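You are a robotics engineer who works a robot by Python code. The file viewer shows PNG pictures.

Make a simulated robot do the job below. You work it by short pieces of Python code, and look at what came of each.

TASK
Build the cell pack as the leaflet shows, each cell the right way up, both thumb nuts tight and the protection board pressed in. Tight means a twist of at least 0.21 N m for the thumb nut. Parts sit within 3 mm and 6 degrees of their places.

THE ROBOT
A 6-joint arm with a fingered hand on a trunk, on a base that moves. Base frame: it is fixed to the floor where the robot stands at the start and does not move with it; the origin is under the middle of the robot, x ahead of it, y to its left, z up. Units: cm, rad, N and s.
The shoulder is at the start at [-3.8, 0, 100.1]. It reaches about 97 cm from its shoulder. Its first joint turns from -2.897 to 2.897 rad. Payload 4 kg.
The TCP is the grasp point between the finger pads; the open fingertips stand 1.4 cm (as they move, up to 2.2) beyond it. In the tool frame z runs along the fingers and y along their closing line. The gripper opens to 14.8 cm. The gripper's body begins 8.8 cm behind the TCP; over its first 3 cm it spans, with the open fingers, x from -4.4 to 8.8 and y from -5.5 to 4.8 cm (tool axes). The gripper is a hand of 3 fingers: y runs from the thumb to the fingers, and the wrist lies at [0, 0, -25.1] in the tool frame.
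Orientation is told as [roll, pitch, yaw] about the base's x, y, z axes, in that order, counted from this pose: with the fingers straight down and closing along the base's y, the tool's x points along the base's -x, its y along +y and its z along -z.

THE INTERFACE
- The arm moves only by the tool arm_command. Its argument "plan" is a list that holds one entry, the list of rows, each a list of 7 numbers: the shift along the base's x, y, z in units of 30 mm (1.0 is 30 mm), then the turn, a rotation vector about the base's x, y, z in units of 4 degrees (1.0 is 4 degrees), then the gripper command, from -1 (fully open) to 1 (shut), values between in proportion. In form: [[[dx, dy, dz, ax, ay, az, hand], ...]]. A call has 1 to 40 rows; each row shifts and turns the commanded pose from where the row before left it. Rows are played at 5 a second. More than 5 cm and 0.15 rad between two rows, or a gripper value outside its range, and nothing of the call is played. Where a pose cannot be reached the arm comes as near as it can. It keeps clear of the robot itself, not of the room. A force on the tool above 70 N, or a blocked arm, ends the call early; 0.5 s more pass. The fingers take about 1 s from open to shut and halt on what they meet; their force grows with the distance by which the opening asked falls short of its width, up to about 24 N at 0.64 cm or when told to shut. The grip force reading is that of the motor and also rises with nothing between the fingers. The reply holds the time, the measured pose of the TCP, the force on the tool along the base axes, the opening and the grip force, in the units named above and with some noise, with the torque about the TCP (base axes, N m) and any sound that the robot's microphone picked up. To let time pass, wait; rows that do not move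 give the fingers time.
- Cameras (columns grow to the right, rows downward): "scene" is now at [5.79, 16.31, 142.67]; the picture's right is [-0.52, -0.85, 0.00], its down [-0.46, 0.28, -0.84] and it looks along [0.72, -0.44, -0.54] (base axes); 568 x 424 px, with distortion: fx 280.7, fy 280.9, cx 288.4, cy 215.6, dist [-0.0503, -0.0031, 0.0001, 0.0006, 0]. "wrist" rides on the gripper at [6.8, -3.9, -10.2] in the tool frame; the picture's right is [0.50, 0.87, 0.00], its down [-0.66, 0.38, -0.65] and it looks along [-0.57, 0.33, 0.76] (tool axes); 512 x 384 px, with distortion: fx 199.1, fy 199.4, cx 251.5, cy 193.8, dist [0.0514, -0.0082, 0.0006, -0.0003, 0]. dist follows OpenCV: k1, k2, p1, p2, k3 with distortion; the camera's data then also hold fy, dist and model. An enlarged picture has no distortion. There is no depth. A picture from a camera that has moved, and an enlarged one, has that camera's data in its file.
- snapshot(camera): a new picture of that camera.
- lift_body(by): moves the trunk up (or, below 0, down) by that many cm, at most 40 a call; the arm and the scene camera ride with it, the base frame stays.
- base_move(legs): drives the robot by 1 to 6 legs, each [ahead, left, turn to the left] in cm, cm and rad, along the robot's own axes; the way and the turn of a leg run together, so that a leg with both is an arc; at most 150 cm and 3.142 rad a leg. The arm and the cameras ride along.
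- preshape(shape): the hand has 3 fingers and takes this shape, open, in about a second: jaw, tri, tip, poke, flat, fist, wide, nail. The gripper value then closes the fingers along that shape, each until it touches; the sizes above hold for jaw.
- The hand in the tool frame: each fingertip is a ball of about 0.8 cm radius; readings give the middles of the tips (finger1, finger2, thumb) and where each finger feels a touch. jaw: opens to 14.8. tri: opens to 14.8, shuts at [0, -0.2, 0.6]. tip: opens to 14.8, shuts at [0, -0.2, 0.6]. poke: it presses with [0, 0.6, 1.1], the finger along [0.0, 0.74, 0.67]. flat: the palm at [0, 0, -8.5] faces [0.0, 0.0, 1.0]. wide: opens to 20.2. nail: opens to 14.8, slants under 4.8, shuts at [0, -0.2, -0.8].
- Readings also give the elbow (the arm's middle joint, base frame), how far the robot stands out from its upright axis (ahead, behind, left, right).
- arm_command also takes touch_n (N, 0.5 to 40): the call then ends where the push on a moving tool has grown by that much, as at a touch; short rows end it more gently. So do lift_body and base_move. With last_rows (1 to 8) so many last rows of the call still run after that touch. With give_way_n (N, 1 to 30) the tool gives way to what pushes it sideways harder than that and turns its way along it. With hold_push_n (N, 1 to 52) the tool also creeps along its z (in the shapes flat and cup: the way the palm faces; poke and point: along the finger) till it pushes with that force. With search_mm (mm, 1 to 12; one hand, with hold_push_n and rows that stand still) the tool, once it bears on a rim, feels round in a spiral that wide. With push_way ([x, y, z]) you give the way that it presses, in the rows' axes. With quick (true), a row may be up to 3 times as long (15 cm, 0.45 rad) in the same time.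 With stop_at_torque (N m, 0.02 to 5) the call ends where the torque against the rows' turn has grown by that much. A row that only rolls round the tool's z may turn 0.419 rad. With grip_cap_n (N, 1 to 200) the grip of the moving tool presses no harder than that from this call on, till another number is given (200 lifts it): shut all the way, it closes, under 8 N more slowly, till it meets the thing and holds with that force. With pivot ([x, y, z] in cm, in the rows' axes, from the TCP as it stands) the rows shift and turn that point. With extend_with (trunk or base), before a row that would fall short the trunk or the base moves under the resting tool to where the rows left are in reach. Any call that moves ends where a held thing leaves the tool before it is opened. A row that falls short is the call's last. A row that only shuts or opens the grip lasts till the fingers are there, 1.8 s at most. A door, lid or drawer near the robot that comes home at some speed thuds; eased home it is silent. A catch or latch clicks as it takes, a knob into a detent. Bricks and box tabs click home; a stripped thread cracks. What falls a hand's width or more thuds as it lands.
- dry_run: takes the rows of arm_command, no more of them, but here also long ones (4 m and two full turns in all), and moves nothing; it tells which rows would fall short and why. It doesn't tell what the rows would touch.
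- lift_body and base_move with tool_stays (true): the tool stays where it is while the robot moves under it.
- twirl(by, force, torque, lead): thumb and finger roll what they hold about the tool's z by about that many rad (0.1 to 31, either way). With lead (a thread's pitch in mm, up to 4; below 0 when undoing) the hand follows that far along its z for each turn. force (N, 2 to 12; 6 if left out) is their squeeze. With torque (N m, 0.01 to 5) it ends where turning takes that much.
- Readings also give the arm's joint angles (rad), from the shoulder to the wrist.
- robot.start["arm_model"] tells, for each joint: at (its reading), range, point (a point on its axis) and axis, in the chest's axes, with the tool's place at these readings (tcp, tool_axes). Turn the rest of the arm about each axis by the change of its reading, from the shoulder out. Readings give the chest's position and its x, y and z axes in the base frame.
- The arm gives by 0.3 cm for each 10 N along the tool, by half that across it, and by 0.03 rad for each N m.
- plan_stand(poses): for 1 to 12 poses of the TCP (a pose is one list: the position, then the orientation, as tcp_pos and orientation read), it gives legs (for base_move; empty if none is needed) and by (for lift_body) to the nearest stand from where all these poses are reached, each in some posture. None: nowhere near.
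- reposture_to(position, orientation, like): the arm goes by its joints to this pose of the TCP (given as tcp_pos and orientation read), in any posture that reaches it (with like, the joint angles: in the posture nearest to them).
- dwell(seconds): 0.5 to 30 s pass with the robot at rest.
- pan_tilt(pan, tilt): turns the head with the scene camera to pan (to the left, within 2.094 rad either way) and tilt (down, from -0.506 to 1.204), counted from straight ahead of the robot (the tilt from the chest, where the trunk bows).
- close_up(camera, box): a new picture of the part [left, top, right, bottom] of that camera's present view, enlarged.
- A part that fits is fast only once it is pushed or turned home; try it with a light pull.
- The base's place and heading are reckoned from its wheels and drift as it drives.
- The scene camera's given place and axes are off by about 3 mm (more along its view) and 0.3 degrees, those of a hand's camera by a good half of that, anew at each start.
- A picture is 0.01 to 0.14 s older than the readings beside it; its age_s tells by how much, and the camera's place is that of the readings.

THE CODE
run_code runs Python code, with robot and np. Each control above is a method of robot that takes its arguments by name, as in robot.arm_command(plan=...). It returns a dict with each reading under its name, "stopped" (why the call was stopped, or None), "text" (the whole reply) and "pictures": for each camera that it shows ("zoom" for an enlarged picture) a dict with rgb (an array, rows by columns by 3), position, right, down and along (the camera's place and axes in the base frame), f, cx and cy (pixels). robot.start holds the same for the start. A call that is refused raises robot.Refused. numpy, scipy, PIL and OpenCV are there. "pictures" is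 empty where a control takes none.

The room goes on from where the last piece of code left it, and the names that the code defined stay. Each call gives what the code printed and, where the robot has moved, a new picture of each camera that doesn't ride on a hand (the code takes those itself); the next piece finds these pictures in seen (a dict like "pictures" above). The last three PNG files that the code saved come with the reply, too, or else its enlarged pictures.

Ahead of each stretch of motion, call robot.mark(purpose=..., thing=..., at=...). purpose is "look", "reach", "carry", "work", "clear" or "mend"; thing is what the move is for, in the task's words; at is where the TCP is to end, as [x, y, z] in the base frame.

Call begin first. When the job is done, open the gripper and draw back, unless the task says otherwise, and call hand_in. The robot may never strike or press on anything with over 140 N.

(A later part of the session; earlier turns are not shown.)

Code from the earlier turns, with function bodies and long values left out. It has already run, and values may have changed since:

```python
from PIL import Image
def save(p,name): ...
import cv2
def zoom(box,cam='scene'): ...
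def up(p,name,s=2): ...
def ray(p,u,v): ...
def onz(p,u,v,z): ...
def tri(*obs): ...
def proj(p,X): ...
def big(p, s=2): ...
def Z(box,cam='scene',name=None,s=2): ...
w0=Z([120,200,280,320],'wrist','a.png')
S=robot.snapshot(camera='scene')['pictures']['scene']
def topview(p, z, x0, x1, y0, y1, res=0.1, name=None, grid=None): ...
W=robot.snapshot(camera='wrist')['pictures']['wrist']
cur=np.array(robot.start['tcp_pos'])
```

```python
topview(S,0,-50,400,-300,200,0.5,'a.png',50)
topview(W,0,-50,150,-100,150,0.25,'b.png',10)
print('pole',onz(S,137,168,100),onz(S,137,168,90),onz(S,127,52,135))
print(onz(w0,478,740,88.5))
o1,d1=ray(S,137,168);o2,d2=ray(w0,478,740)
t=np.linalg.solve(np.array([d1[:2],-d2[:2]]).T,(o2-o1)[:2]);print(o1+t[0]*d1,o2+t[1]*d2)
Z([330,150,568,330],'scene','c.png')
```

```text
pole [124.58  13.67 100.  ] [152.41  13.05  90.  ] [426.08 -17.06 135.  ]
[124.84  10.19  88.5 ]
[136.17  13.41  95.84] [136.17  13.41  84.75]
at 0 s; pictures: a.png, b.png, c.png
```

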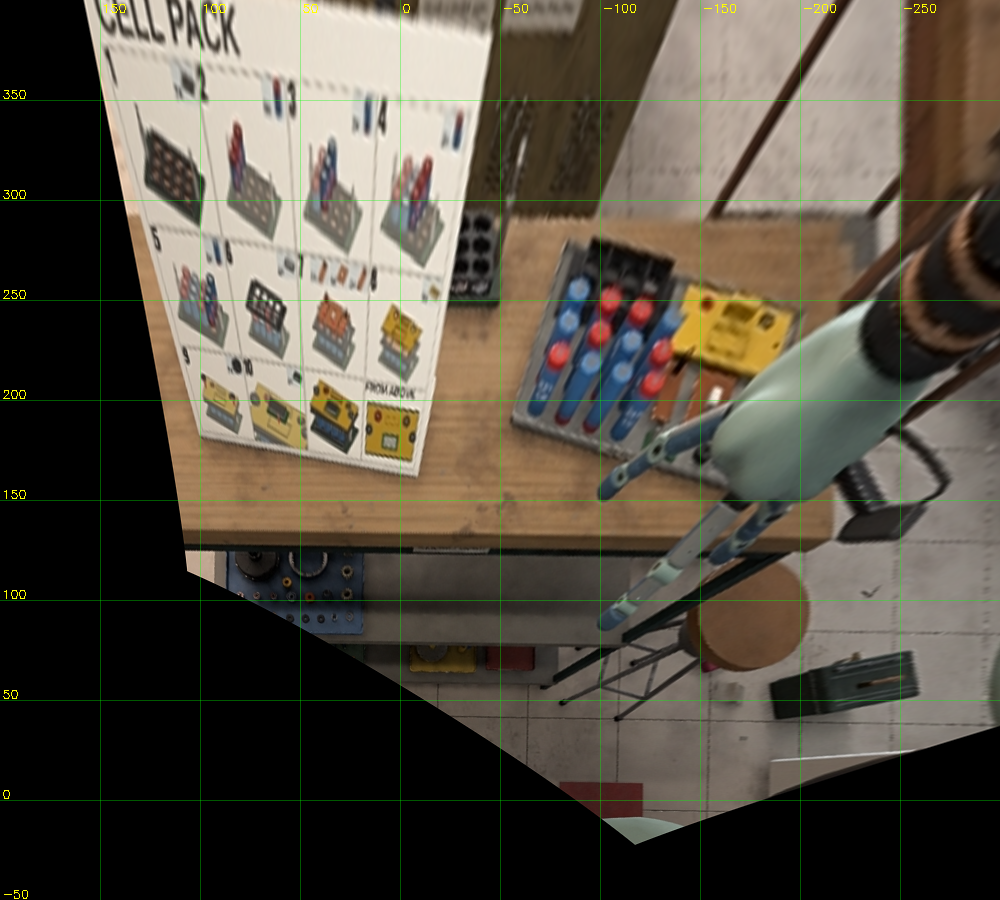

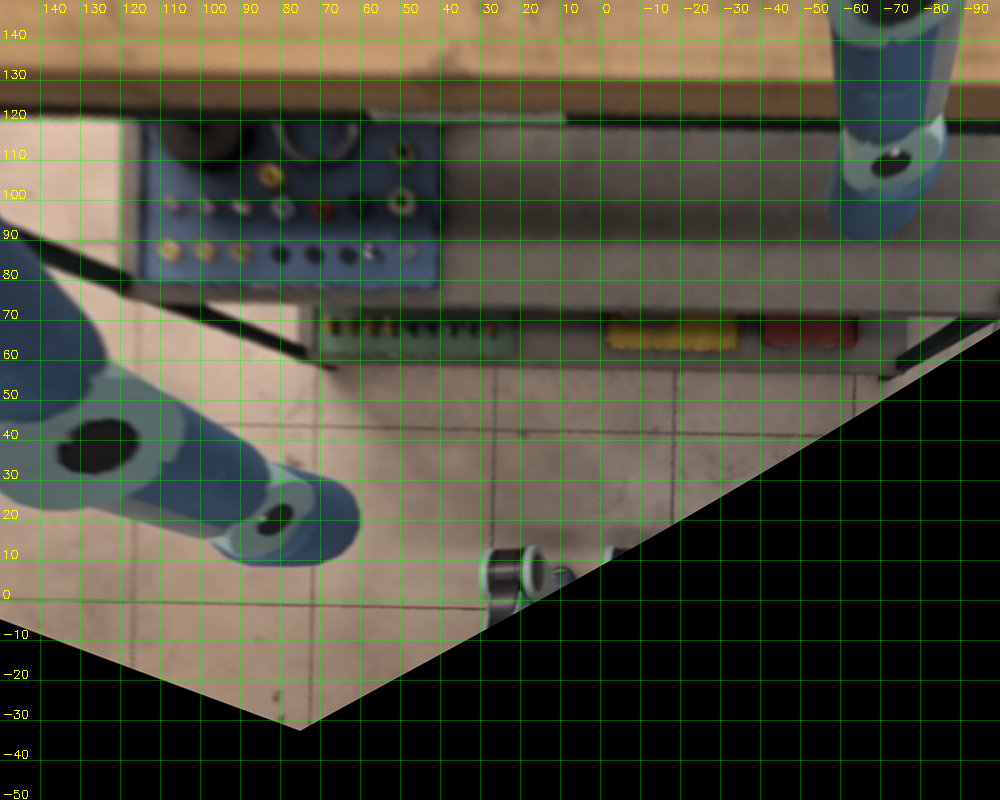

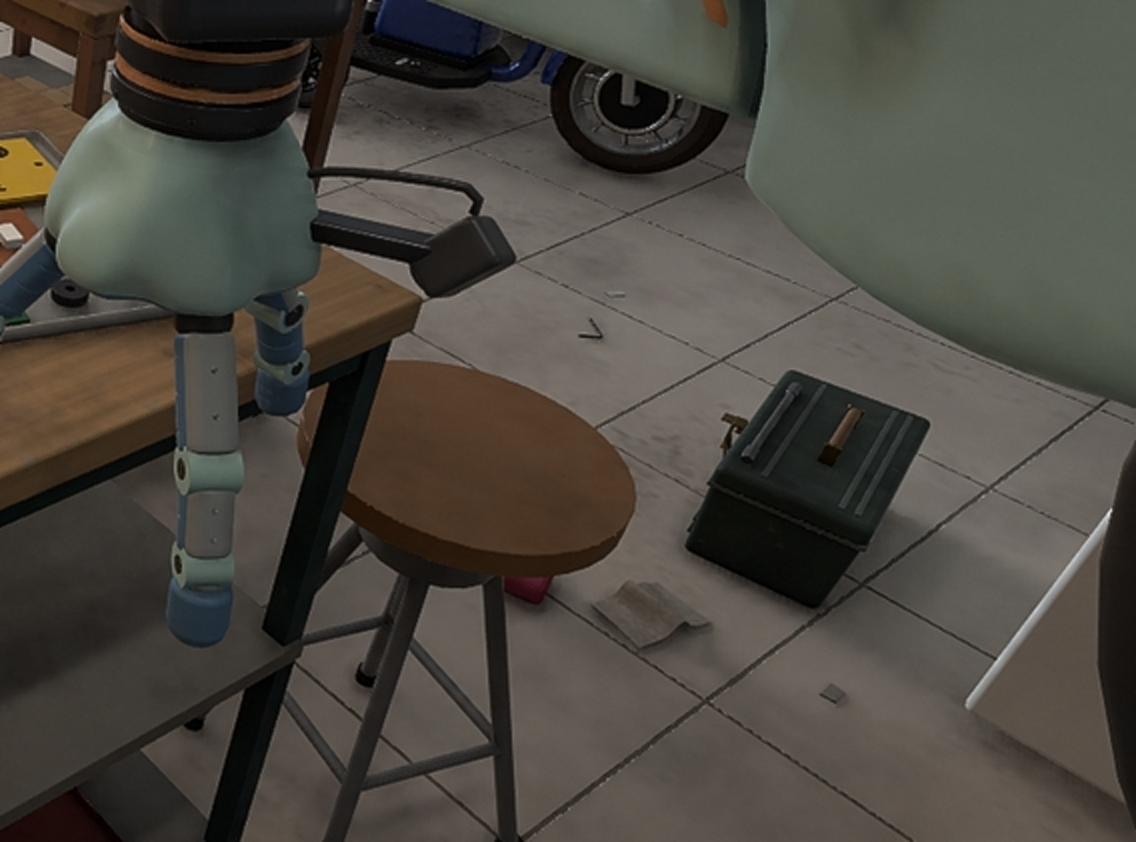

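```python
for z in (92,100,108):
  for x in (66,68,70,72,74,76):
    d=(np.array([x,0,z])-cur)/3
    r=robot.dry_run(plan=[[list(d)+[0,0,0,-1]]]); print(x,z,r['text'].split('\n')[0][30:200])
print(r.keys())
```

```text
66 92 
68 92 : the arm is stretched; short by 2.0 cm and 0.0 rad; the last pose is in reach with the trunk moved by 10.0 cm; with extend_with the robot looks for a place from which th
70 92 : the arm is stretched; short by 4.6 cm and 0.0 rad; the last pose is in reach with the trunk moved by 15.0 cm; with extend_with the robot looks for a place from which th
72 92 : the arm is stretched; short by 7.2 cm and 0.0 rad; no clear posture reaches the last pose from here; it does with the base 10.0 cm ahead and 0.0 to the left and the tru
74 92 : the arm is stretched; short by 9.9 cm and 0.0 rad; no clear posture reaches the last pose from here; it does with the base 10.0 cm ahead and 0.0 to the left and the tru
76 92 : the arm is stretched; short by 12.4 cm and 0.0 rad; no clear posture reaches the last pose from here; it does with the base 20.0 cm ahead and 0.0 to the left; with exte
66 100 : the arm is stretched; short by 2.4 cm and 0.0 rad; the last pose is in reach with the trunk moved by 10.0 cm; with extend_with the robot looks for a place from which th
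68 100 : the arm is stretched; short by 4.9 cm and 0.0 rad; the last pose is in reach with the trunk moved by 15.0 cm; with extend_with the robot looks for a place from which th
70 100 : the arm is stretched; short by 7.4 cm and 0.0 rad; the last pose is in reach with the trunk moved by 15.0 cm; with extend_with the robot looks for a place from which th
72 100 : the arm is stretched; short by 9.8 cm and 0.0 rad; no clear posture reaches the last pose from here; it does with the base 10.0 cm ahead and 0.0 to the left and the tru
74 100 : the arm is stretched; short by 12.0 cm and 0.0 rad; no clear posture reaches the last pose from here; it does with the base 10.0 cm ahead and 0.0 to the left and the tr
76 100 : the arm is stretched; short by 14.5 cm and 0.0 rad; no clear posture reaches the last pose from here; it does with the base 20.0 cm ahead and 0.0 to the left; with exte
66 108 : the arm is stretched; short by 6.0 cm and 0.0 rad; the last pose is in reach with the trunk moved by 15.0 cm; with extend_with the robot looks for a place from which th
68 108 : joint 5 at its end (1 is at the shoulder); short by 8.4 cm and 0.0 rad; the last pose is in reach with the trunk moved by 15.0 cm; with extend_with the robot looks for 
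70 108 : the arm is stretched; short by 10.5 cm and 0.0 rad; no clear posture reaches the last pose from here; it does with the base 10.0 cm ahead and 0.0 to the left and the tr
72 108 : joint 5 at its end (1 is at the shoulder); short by 12.8 cm and 0.0 rad; no clear posture reaches the last pose from here; it does with the base 10.0 cm ahead and 0.0 t
74 108 : the arm is stretched; short by 14.8 cm and 0.0 rad; no clear posture reaches the last pose from here; it does with the base 20.0 cm ahead and 0.0 to the left; with exte
76 108 : the arm is stretched; short by 17.0 cm and 0.0 rad; no clear posture reaches the last pose from here; it does with the base 20.0 cm ahead and 0.0 to the left and the tr
dict_keys(['stopped', 'text', 'would fall short', 'fingertips at the last pose, as now bent (base frame)', 'pictures'])
at 0 s; pictures: scene
```

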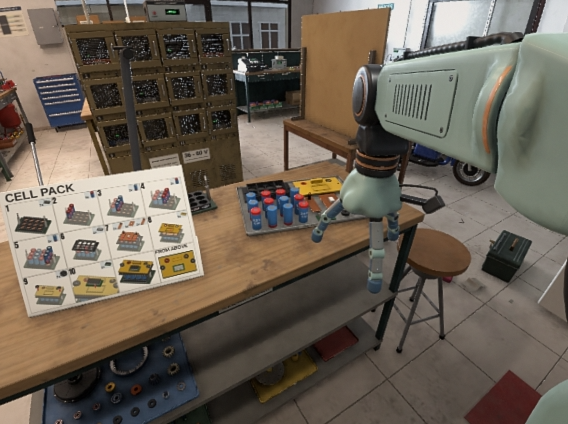

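```python
robot.mark(purpose='reach',thing='cells',at=[31.3,-14.2,127.5])
r=robot.lift_body(by=16); print(r['text'])
S2=robot.snapshot(camera='scene')['pictures']['scene']; save(big(S2),'a.png')
W2=robot.snapshot(camera='wrist')['pictures']['wrist']; save(big(W2),'b.png')
robot.mark(purpose='look',thing='room between base and bench',at=r['tcp_pos'])
r=robot.pan_tilt(pan=-0.553,tilt=1.2); print(r['text'])
S3=robot.snapshot(camera='scene')['pictures']['scene']; save(big(S3),'c.png')
```

```text
clock: 2.5
tcp_pos: [31.2, -14.33, 127.52]
orientation: [0.003, 0.0, -0.001]
ft_force: [0.0, 0.0, 0.1]
ft_torque: [0.01, -0.09, -0.04]
width: 14.8
grip_force: 0.1
shape: jaw
fingertips: [[7.12, 4.1, 0.56], [-7.14, 4.14, 0.64], [0.03, -8.17, 0.66]]
joint angles: [0.454, -0.157, 0.0, 1.796, 0.038, 1.426, -2.028]
elbow: [0.1, 0.98, 153.93]
trunk travel left (down, up): [-31.0, 0.7]
robot x, y, heading: [-0.06, 0.0, -0.002]
stands out: [39.5, 26.0, 36.6, 26.0]
chest position: [-4.33, -0.14, 116.41]
chest axes: [[0.9966, 0.0, -0.0829], [0.0, 1.0, 0.0], [0.0829, 0.0, 0.9966]]
head pan, tilt: [-0.553, 0.565]
clock: 3.9
tcp_pos: [31.51, -14.43, 127.48]
orientation: [0.003, 0.0, -0.001]
ft_force: [-0.5, 0.2, 0.3]
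ft_torque: [0.0, 0.01, -0.03]
width: 14.8
grip_force: 0.1
shape: jaw
fingertips: [[7.12, 4.1, 0.56], [-7.14, 4.14, 0.64], [0.03, -8.17, 0.66]]
joint angles: [0.454, -0.157, 0.0, 1.794, 0.038, 1.428, -2.028]
elbow: [0.1, 0.98, 153.93]
trunk travel left (down, up): [-31.0, 0.7]
robot x, y, heading: [-0.04, 0.0, -0.002]
stands out: [39.8, 26.0, 34.5, 26.0]
chest position: [-4.04, -0.09, 116.46]
chest axes: [[0.9964, 0.0, -0.0845], [0.0, 1.0, 0.0], [0.0845, 0.0, 0.9964]]
head pan, tilt: [-0.553, 1.197]
at 4 s; pictures: scene, a.png, b.png, c.png
```

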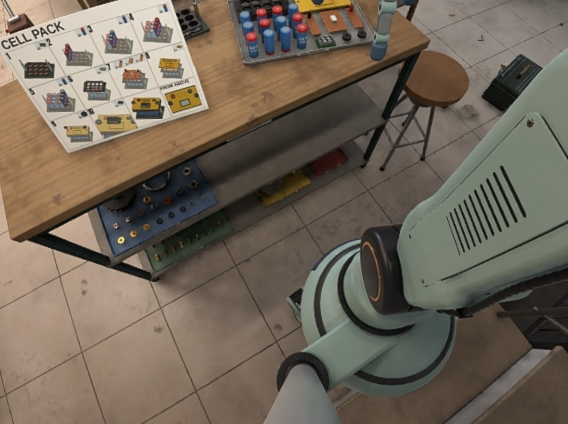

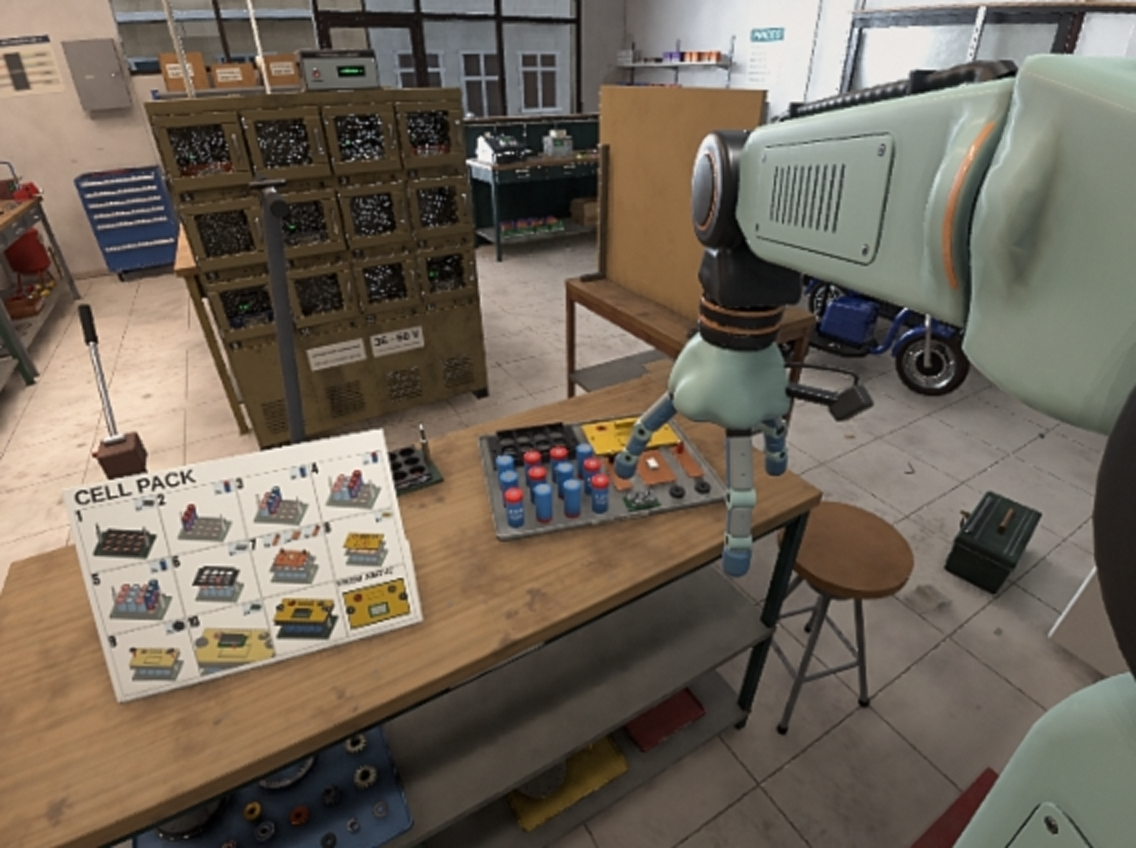

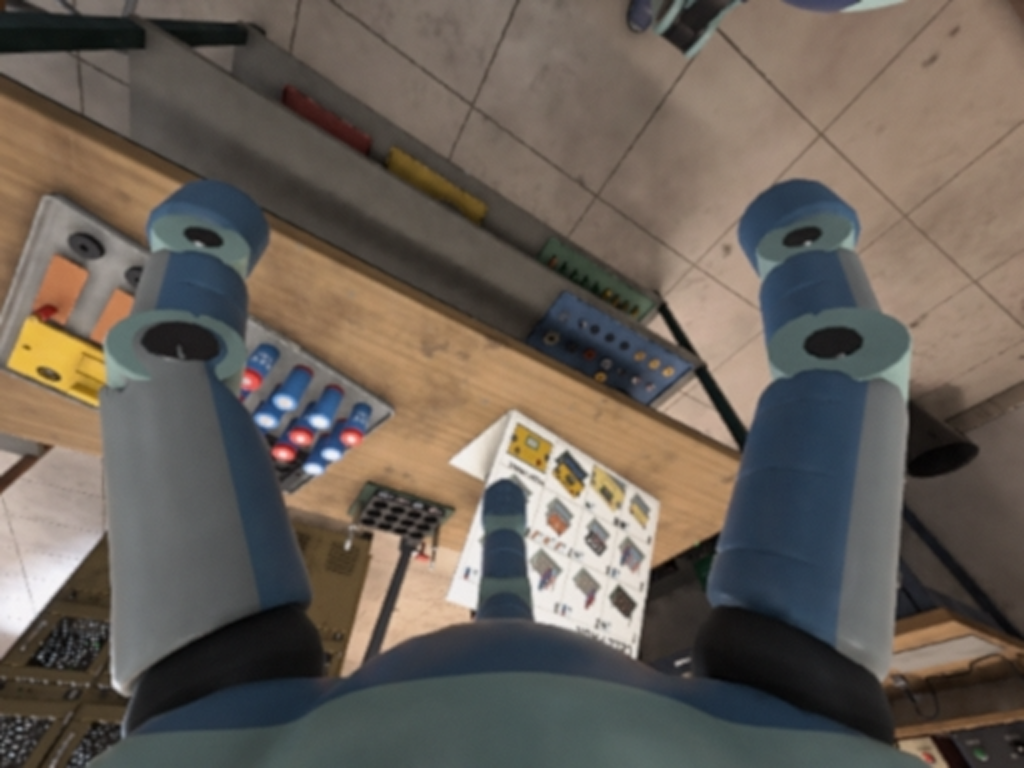

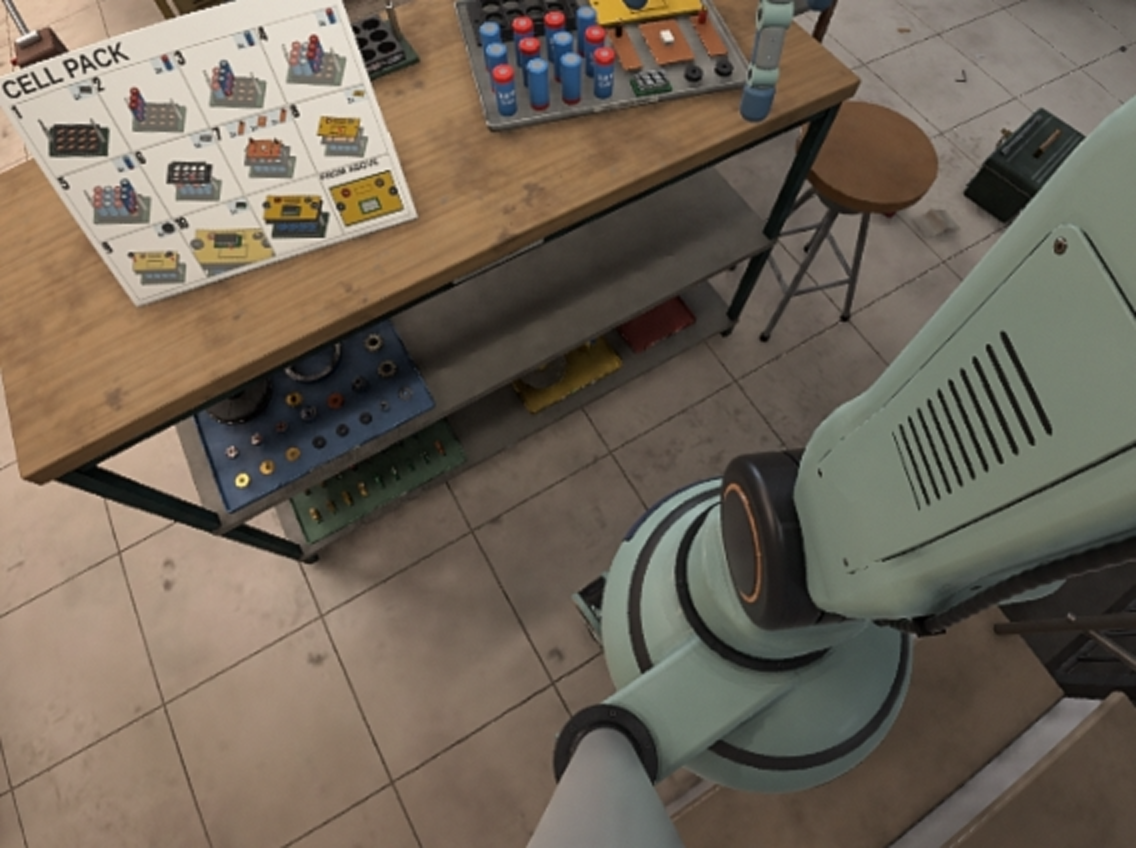

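```python
B3=big(S3); 
pts=[(603,610),(612,670),(640,520),(700,480),(720,783),(780,792),(850,765),(900,705),(912,650)]
from scipy.optimize import least_squares
rs=[ray(B3,*q) for q in pts]
cz=np.array([0.0845,0,0.9964]); c0=np.array([-4.04,-0.09,116.46])+3*np.array([0.9964,0,-0.0845])
def f(p):
    C=c0+cz*p[0]+np.array([p[2],0,0])
    return [np.linalg.norm(np.cross(C-o,d))-p[1] for o,d in rs]
s=least_squares(f,[-30,15,0]); print(s.x,c0+cz*s.x[0],s.fun)
print(S3['position'])
ring=[(630,600),(640,545),(680,505),(645,665),(715,748),(780,765),(850,745),(895,690),(905,640)]
for z in (100,95,90,85,80):
    P=np.array([onz(B3,u,v,z)[:2] for u,v in ring]); A=np.c_[2*P,np.ones(len(P))]; c=np.linalg.lstsq(A,(P**2).sum(1),rcond=None)[0]; print(z,c[:2],np.sqrt(c[2]+c[:2]@c[:2]))
print('foot',onz(B3,572,597,0),onz(B3,572,597,10), onz(big(W2),688,55,0))
print(tri((B3,572,597),(big(W2),688,55)))
Z([260,220,380,340],'scene','a.png')
Z([290,0,460,70],'wrist','b.png')
print('bench corners',onz(B3,22,470,88.5),onz(B3,860,80,88.5))
```

```text
[-29.34  16.69  -2.5 ] [-3.53 -0.09 86.97] [-0.09 -0.24  0.01  0.21  0.14  0.26 -0.03 -0.09 -0.17]
[  1.68  18.06 153.95]
100 [-4.78  1.23] 12.827070212114348
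95 [-5.38 -0.33] 14.015862632143474
90 [-5.98 -1.89] 15.204655052172614
85 [-6.58 -3.45] 16.393447472201746
80 [-7.18 -5.01] 17.58223989223088
foot [13.63 12.35  0.  ] [12.85 12.73 10.  ] [ 4.54 25.81  0.  ]
(array([10.36, 13.63, 38.65]), [0.30729447859102627, 0.3072944785910289])
bench corners [56.75 68.76 88.5 ] [ 53.56 -71.68  88.5 ]
at 4 s; pictures: a.png, b.png
```

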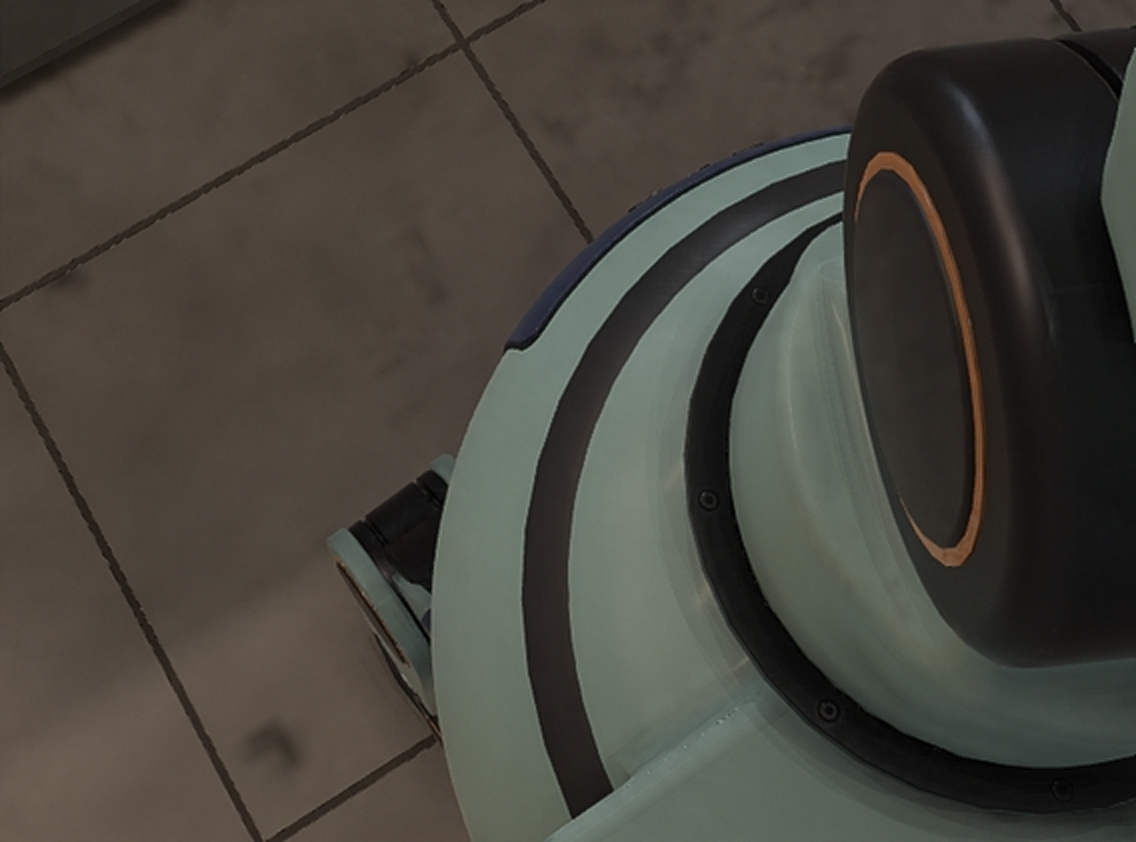

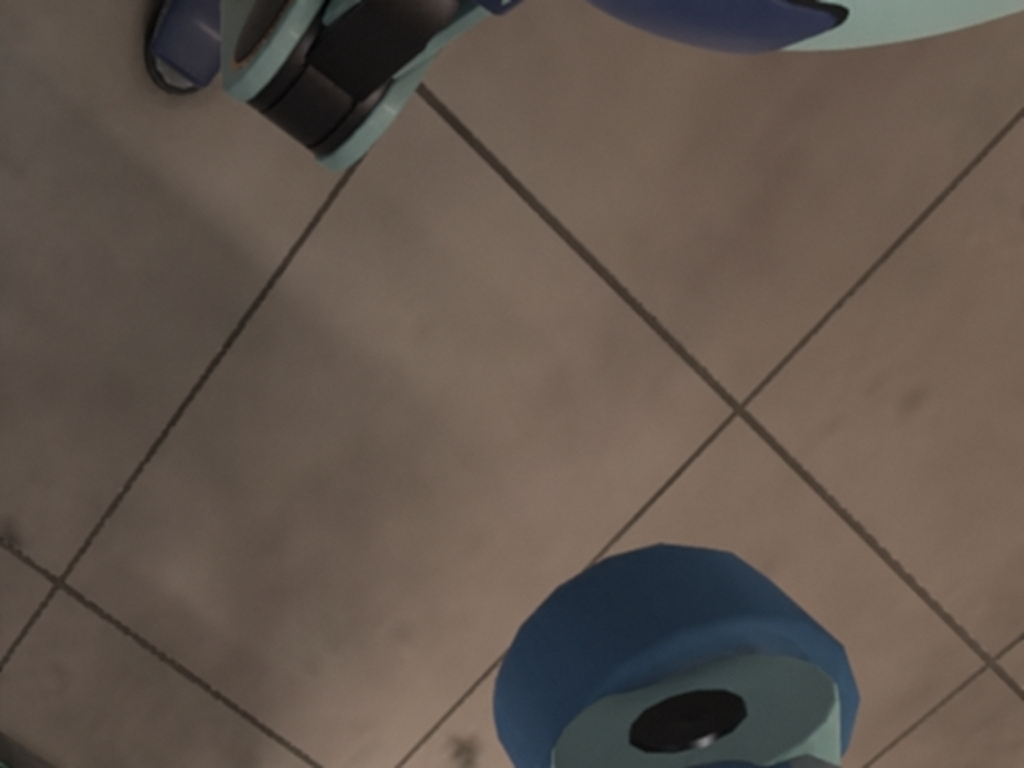

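```python
topview(S2,0,-50,400,-300,200,0.5,'a.png',50)
topview(S3,0,-100,250,-250,200,0.45,'b.png',50)
topview(W2,0,-50,400,-250,250,0.5,'c.png',50)
```

```text
at 4 s; pictures: a.png, b.png, c.png
```

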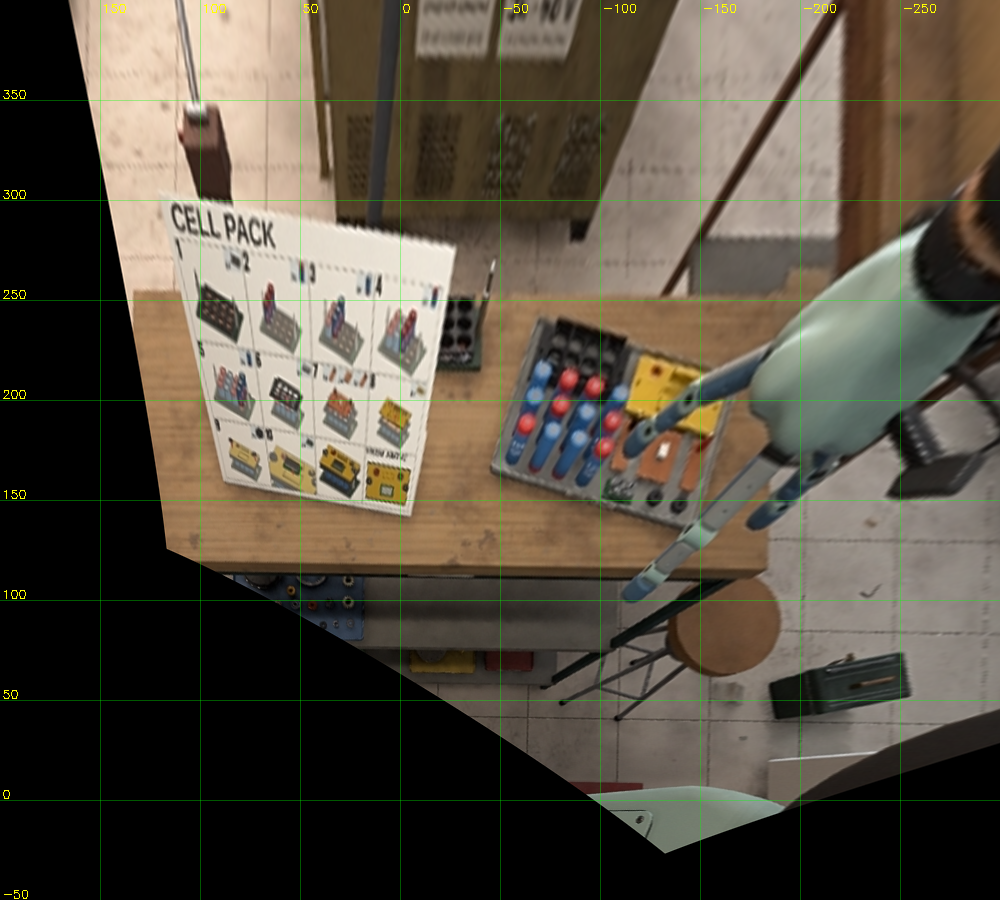

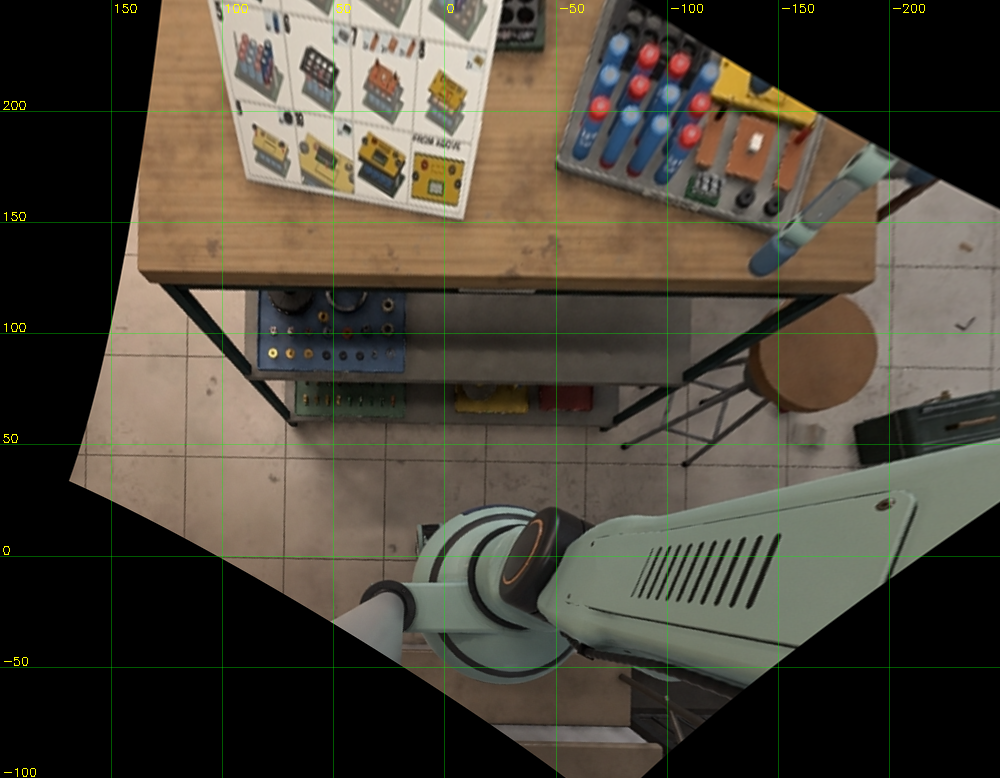

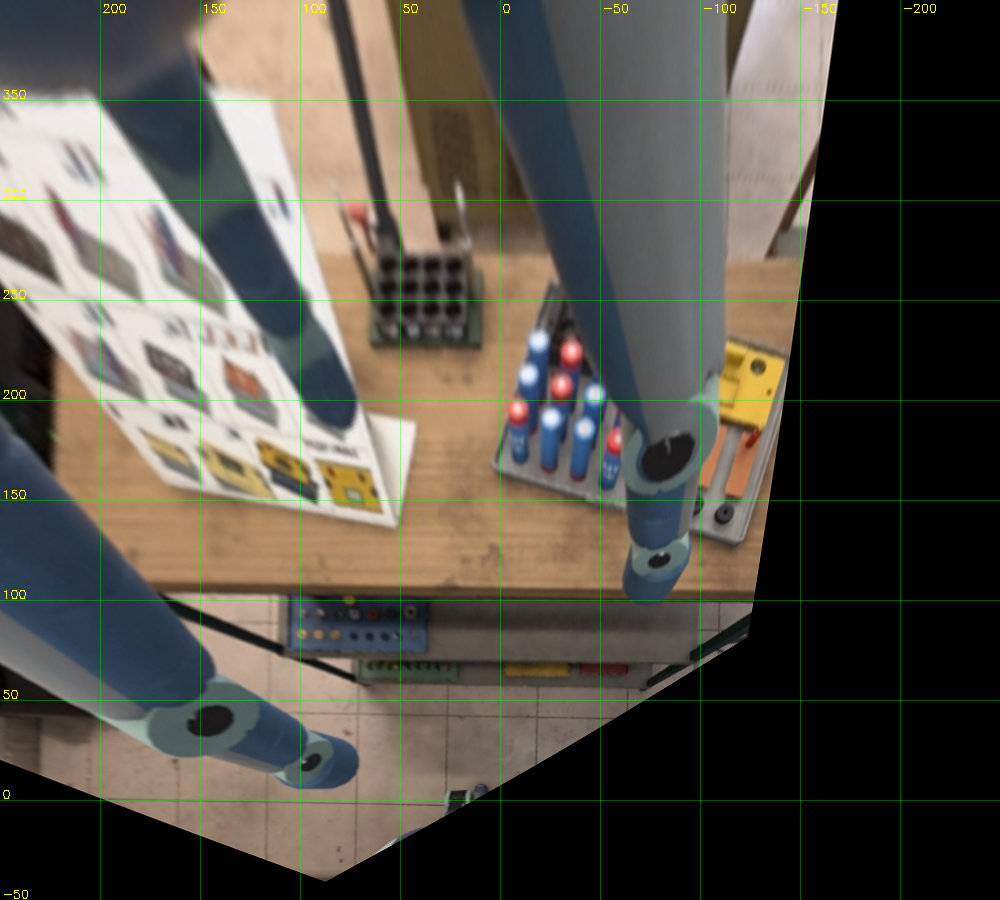

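```python
Z([180,250,240,310],'wrist','a.png')
robot.mark(purpose='look',thing='way round the bench',at=[31.4,-14.4,127.5])
r=robot.pan_tilt(pan=0.55,tilt=0.62); print(r['text'])
S4=robot.snapshot(camera='scene')['pictures']['scene']; save(big(S4),'b.png')
topview(S4,0,-50,400,-150,350,0.5,'c.png',50);
```

```text
clock: 5.7
tcp_pos: [31.47, -14.36, 127.5]
orientation: [0.003, 0.0, -0.001]
ft_force: [-0.1, -0.1, -0.1]
ft_torque: [0.03, -0.03, -0.02]
width: 14.8
grip_force: 0.1
shape: jaw
fingertips: [[7.12, 4.1, 0.56], [-7.14, 4.14, 0.64], [0.03, -8.17, 0.66]]
joint angles: [0.456, -0.159, 0.0, 1.798, 0.04, 1.426, -2.03]
elbow: [0.2, 1.12, 153.61]
trunk travel left (down, up): [-31.0, 0.7]
robot x, y, heading: [-0.04, 0.0, -0.002]
stands out: [39.7, 26.0, 38.2, 26.0]
chest position: [-4.04, -0.09, 116.46]
chest axes: [[0.9964, 0.0, -0.0845], [0.0, 1.0, 0.0], [0.0845, 0.0, 0.9964]]
head pan, tilt: [0.552, 0.62]
at 6 s; pictures: scene, a.png, b.png, c.png
```

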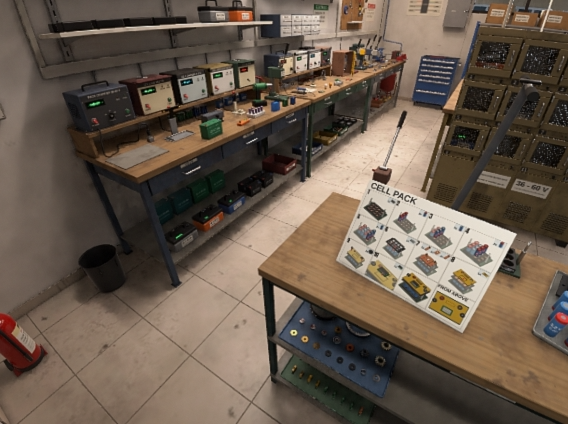

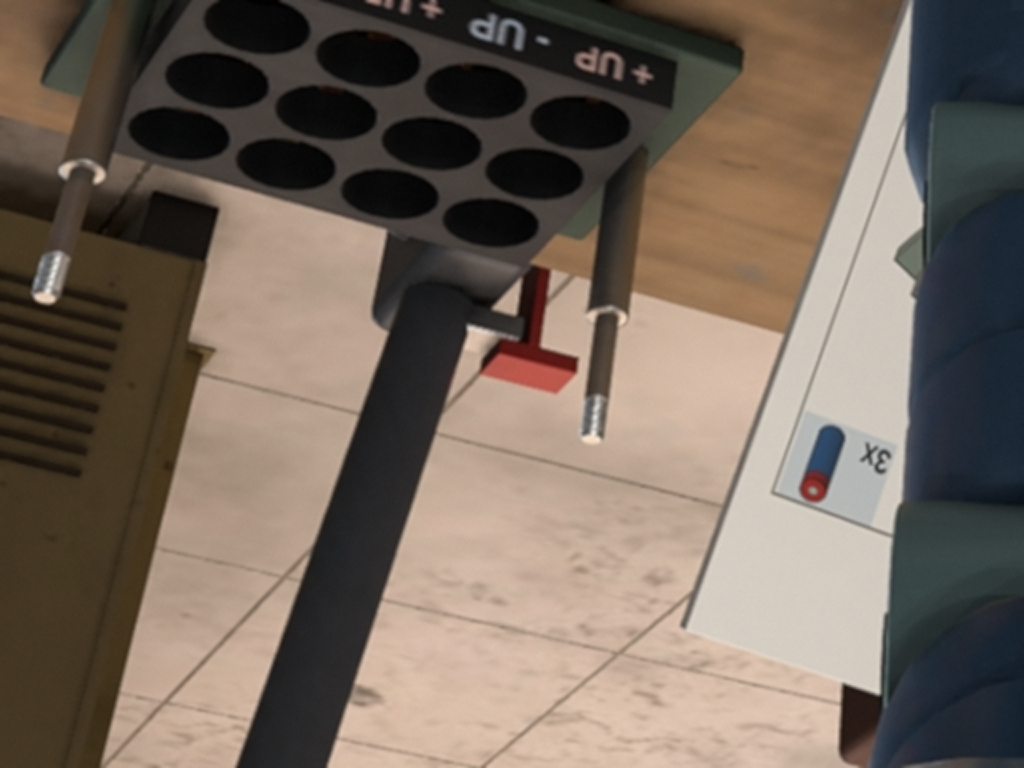

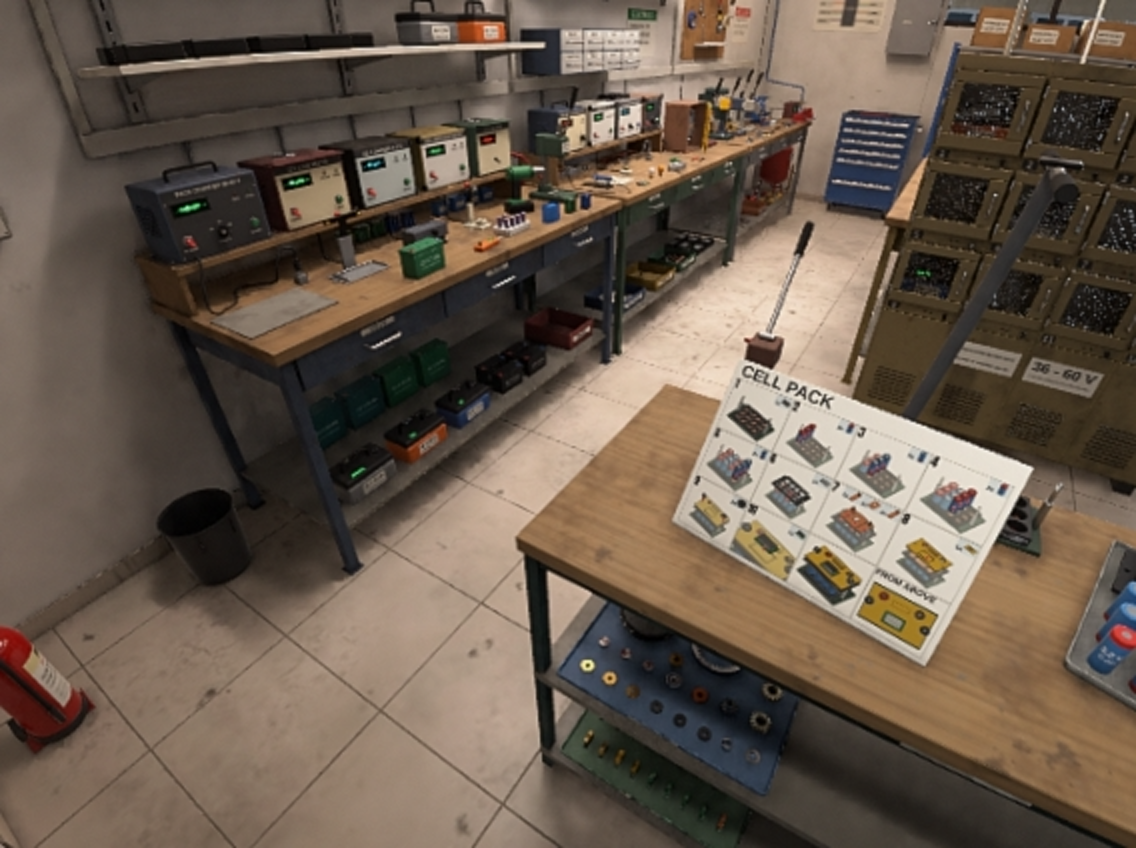

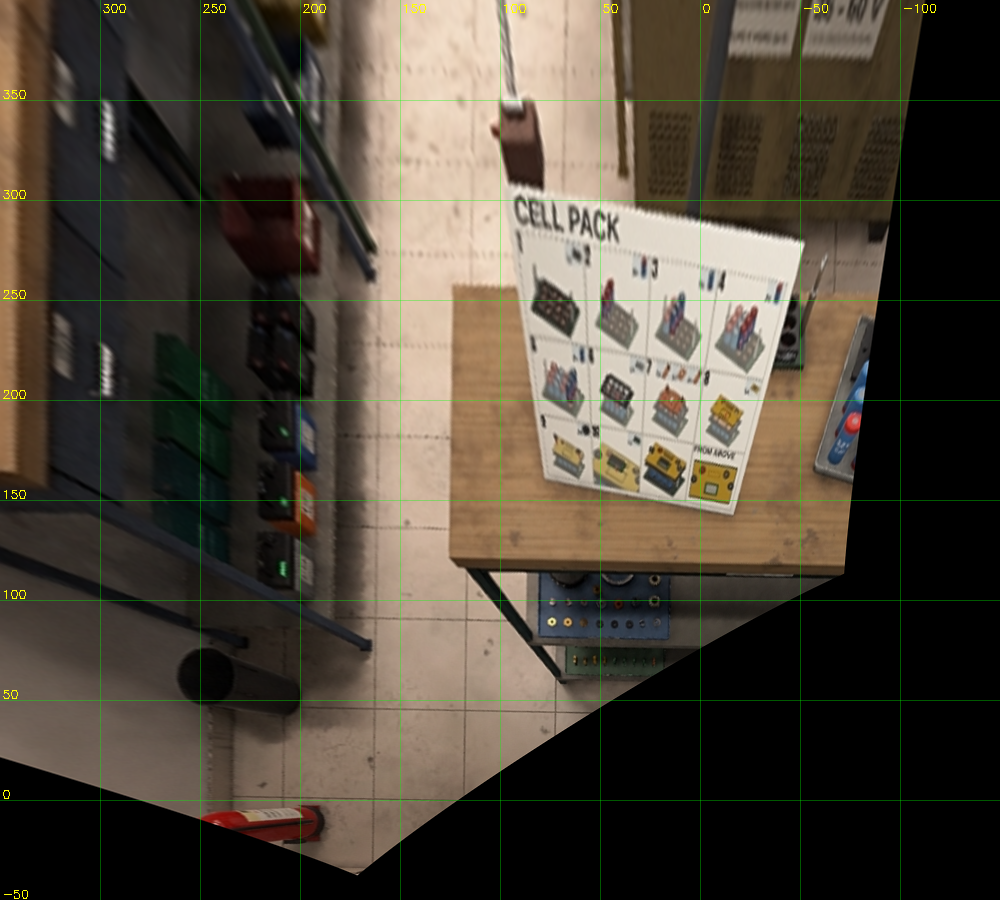

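```python
B2=big(S2);B4=big(S4);B0=big(S);BW2=big(W2)
print('pole knob',tri((B0,256,108),(B2,278,208),(B4,1066,192)))
print('lever top',tri((B0,52,250),(B2,84,307),(B4,809,225)))
print('lever base',tri((B2,112,438),(B4,766,336)))
print('leaflet top right',tri((B0,360,329),(B2,383,429),(B4,1033,466)))
print('leaflet top left',tri((B2,63,489),(B4,742,360)))
print('leaflet bot right',tri((B0,408,552),(B2,423,622),(B4,925,664)))
print('bench back left',onz(B4,666,384,88.5),'front left',onz(B4,517,538,88.5))
print('side bench corner',onz(B4,274,358,88.5),onz(B4,350,570,0))
Z([350,100,430,200],'scene','a.png')
Z([440,60,568,230],'scene','b.png');
```

```text
pole knob (array([122.63,   6.99, 140.06]), [0.08216658605592676, 0.1490849894540333, 0.12589564197816566])
lever top (array([196.78,  57.76, 109.45]), [0.7001750858792518, 0.5440673462480868, 0.24226023944635458])
lever base (array([174.85,  59.49,  79.4 ]), [0.009055330101348787, 0.009055330101347594])
leaflet top right (array([ 79.8 ,   4.23, 114.73]), [0.17301951971087795, 0.35589083899509877, 0.20862025024826825])
leaflet top left (array([ 86.17,  44.81, 115.35]), [0.05128503644888728, 0.05128503644895761])
leaflet bot right (array([67.09,  6.55, 86.33]), [0.06762458678970297, 0.3359363584393166, 0.39829241124201115])
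bench back left [115.78  68.77  88.5 ] front left [55.84 69.2  88.5 ]
side bench corner [ 73.93 163.53  88.5 ] [ 76.05 166.75   0.  ]
at 6 s; pictures: a.png, b.png
```

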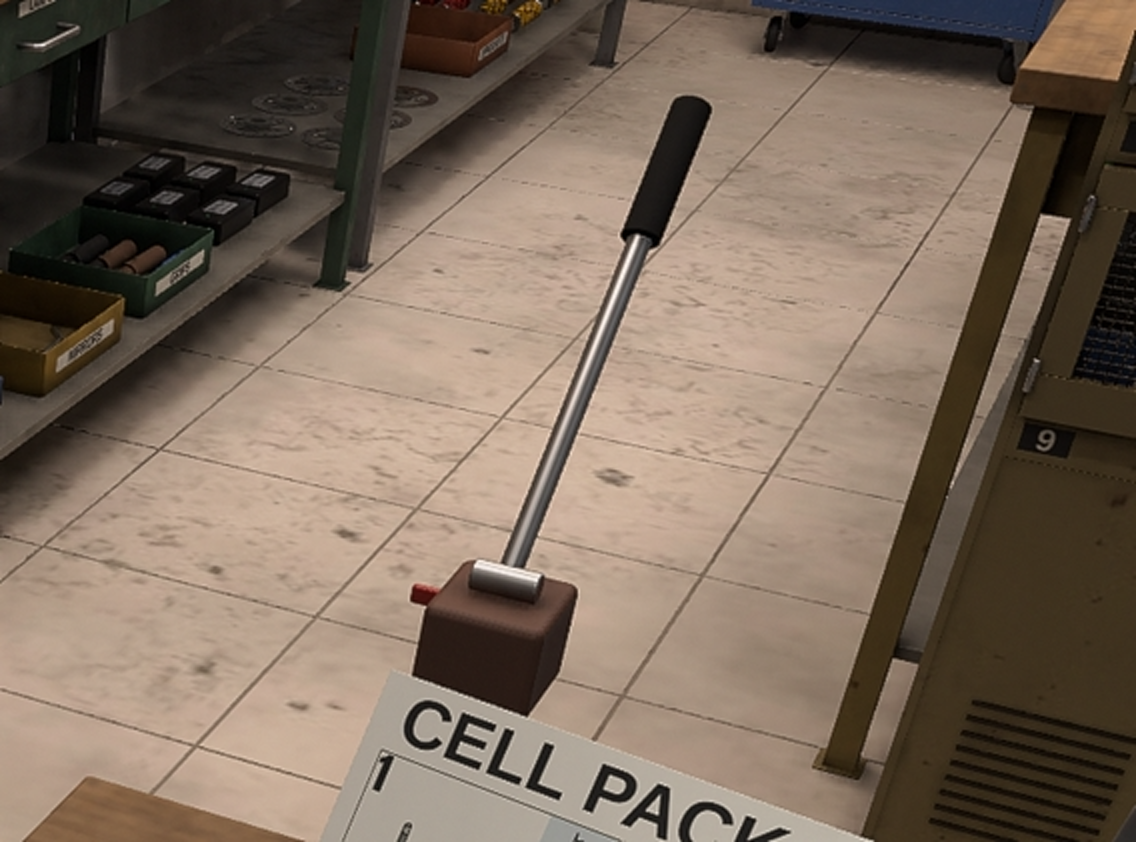

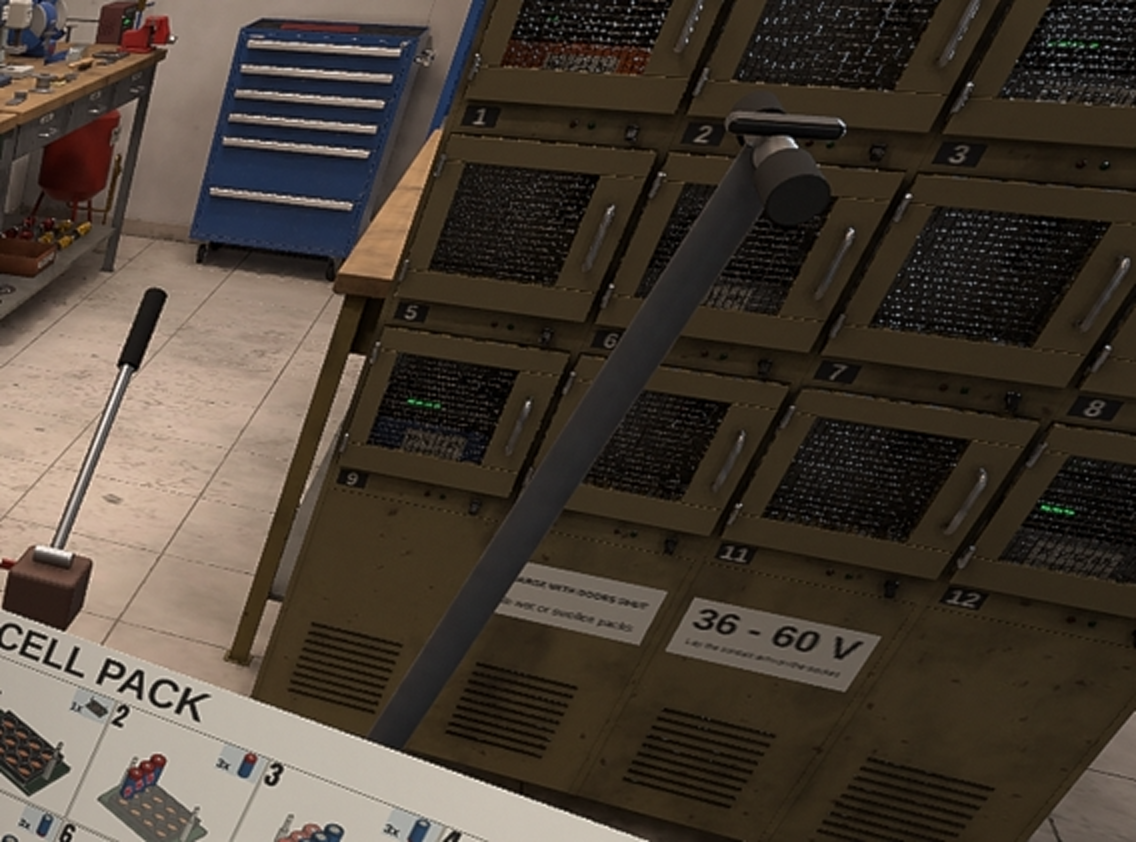

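```python
for P in ([0,100,110],[0,130,110],[0,160,110],[30,-130,110],[120,110,110],[160,-30,110],[100,-40,110],[93,-10,96],[92,-10,96],[91,-10,96]):
    r=robot.plan_stand(poses=[P+[0,0,0]]); print(P,r['text'].replace('\n',' '))
for x,pit in ((103,-0.5),(107,-0.6),(107,-0.9)):
    r=robot.plan_stand(poses=[[x,-4,96,0,pit,0]]); print(x,pit,r['text'].replace('\n',' '))
```

```text
[0, 100, 110] legs: [[-7.5, 52.5, 0.0]] by: 0.0
[0, 130, 110] legs: [[-7.5, 82.5, 0.0]] by: 0.0
[0, 160, 110] legs: [[-7.5, 112.5, 0.0]] by: 0.0
[30, -130, 110] legs: [[15.0, -82.5, 0.0]] by: 0.0
[120, 110, 110] legs: [[67.5, 97.5, 0.0]] by: 0.0
[160, -30, 110] legs: None by: None
[100, -40, 110] legs: None by: None
[93, -10, 96] legs: None by: None
[92, -10, 96] legs: None by: None
[91, -10, 96] legs: [[22.5, -7.5, 0.0], [0.0, 0.0, 1.571]] by: 0.0
103 -0.5 legs: [[22.5, 0.0, 0.0], [0.0, 0.0, 1.571]] by: 0.0
107 -0.6 legs: None by: None
107 -0.9 legs: [[22.5, 0.0, 0.0]] by: 0.0
at 6 s; pictures: scene
```

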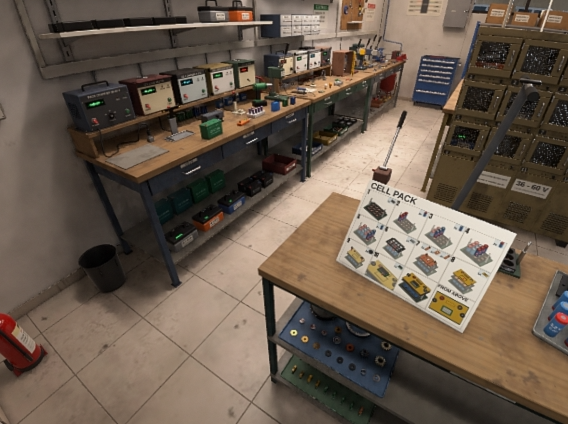

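```python
robot.mark(purpose='reach',thing='thumb nuts and protection board',at=[56.5,-39.4,127.5])
r=robot.base_move(legs=[[25,-25,0]]); print(r['text'])
r=robot.pan_tilt(pan=-0.35,tilt=0.8); print(r['text'])
S5=robot.snapshot(camera='scene')['pictures']['scene']; save(big(S5),'a.png')
W5=robot.snapshot(camera='wrist')['pictures']['wrist']; save(big(W5),'b.png')
```

```text
clock: 8.5
tcp_pos: [56.56, -38.58, 127.52]
orientation: [0.001, 0.0, 0.001]
ft_force: [-0.3, -0.9, 0.4]
ft_torque: [0.01, -0.01, -0.02]
width: 14.8
grip_force: 0.0
shape: jaw
fingertips: [[7.12, 4.1, 0.56], [-7.14, 4.14, 0.64], [0.03, -8.17, 0.66]]
joint angles: [0.456, -0.159, 0.0, 1.796, 0.04, 1.428, -2.03]
elbow: [25.24, -23.11, 153.97]
trunk travel left (down, up): [-30.8, 0.9]
robot x, y, heading: [25.72, -24.54, 0.005]
stands out: [39.6, 26.0, 38.3, 26.0]
chest position: [21.14, -24.23, 116.29]
chest axes: [[0.9965, 0.0014, -0.0842], [-0.0015, 1.0, -0.0007], [0.0842, 0.0008, 0.9965]]
head pan, tilt: [0.552, 0.62]
clock: 10.1
tcp_pos: [56.55, -38.71, 127.55]
orientation: [0.003, 0.0, 0.001]
ft_force: [-0.5, -0.3, -0.6]
ft_torque: [0.02, 0.01, 0.02]
width: 14.8
grip_force: 0.1
shape: jaw
fingertips: [[7.12, 4.1, 0.56], [-7.14, 4.14, 0.64], [0.03, -8.17, 0.66]]
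joint angles: [0.456, -0.159, 0.0, 1.798, 0.04, 1.428, -2.03]
elbow: [25.44, -23.61, 153.71]
trunk travel left (down, up): [-30.8, 0.9]
robot x, y, heading: [25.75, -24.57, 0.005]
stands out: [39.7, 26.0, 35.6, 26.0]
chest position: [21.1, -24.48, 116.34]
chest axes: [[0.9964, 0.0015, -0.0845], [-0.0015, 1.0, 0.0], [0.0845, 0.0001, 0.9964]]
head pan, tilt: [-0.351, 0.801]
at 10 s; pictures: scene, a.png, b.png
```

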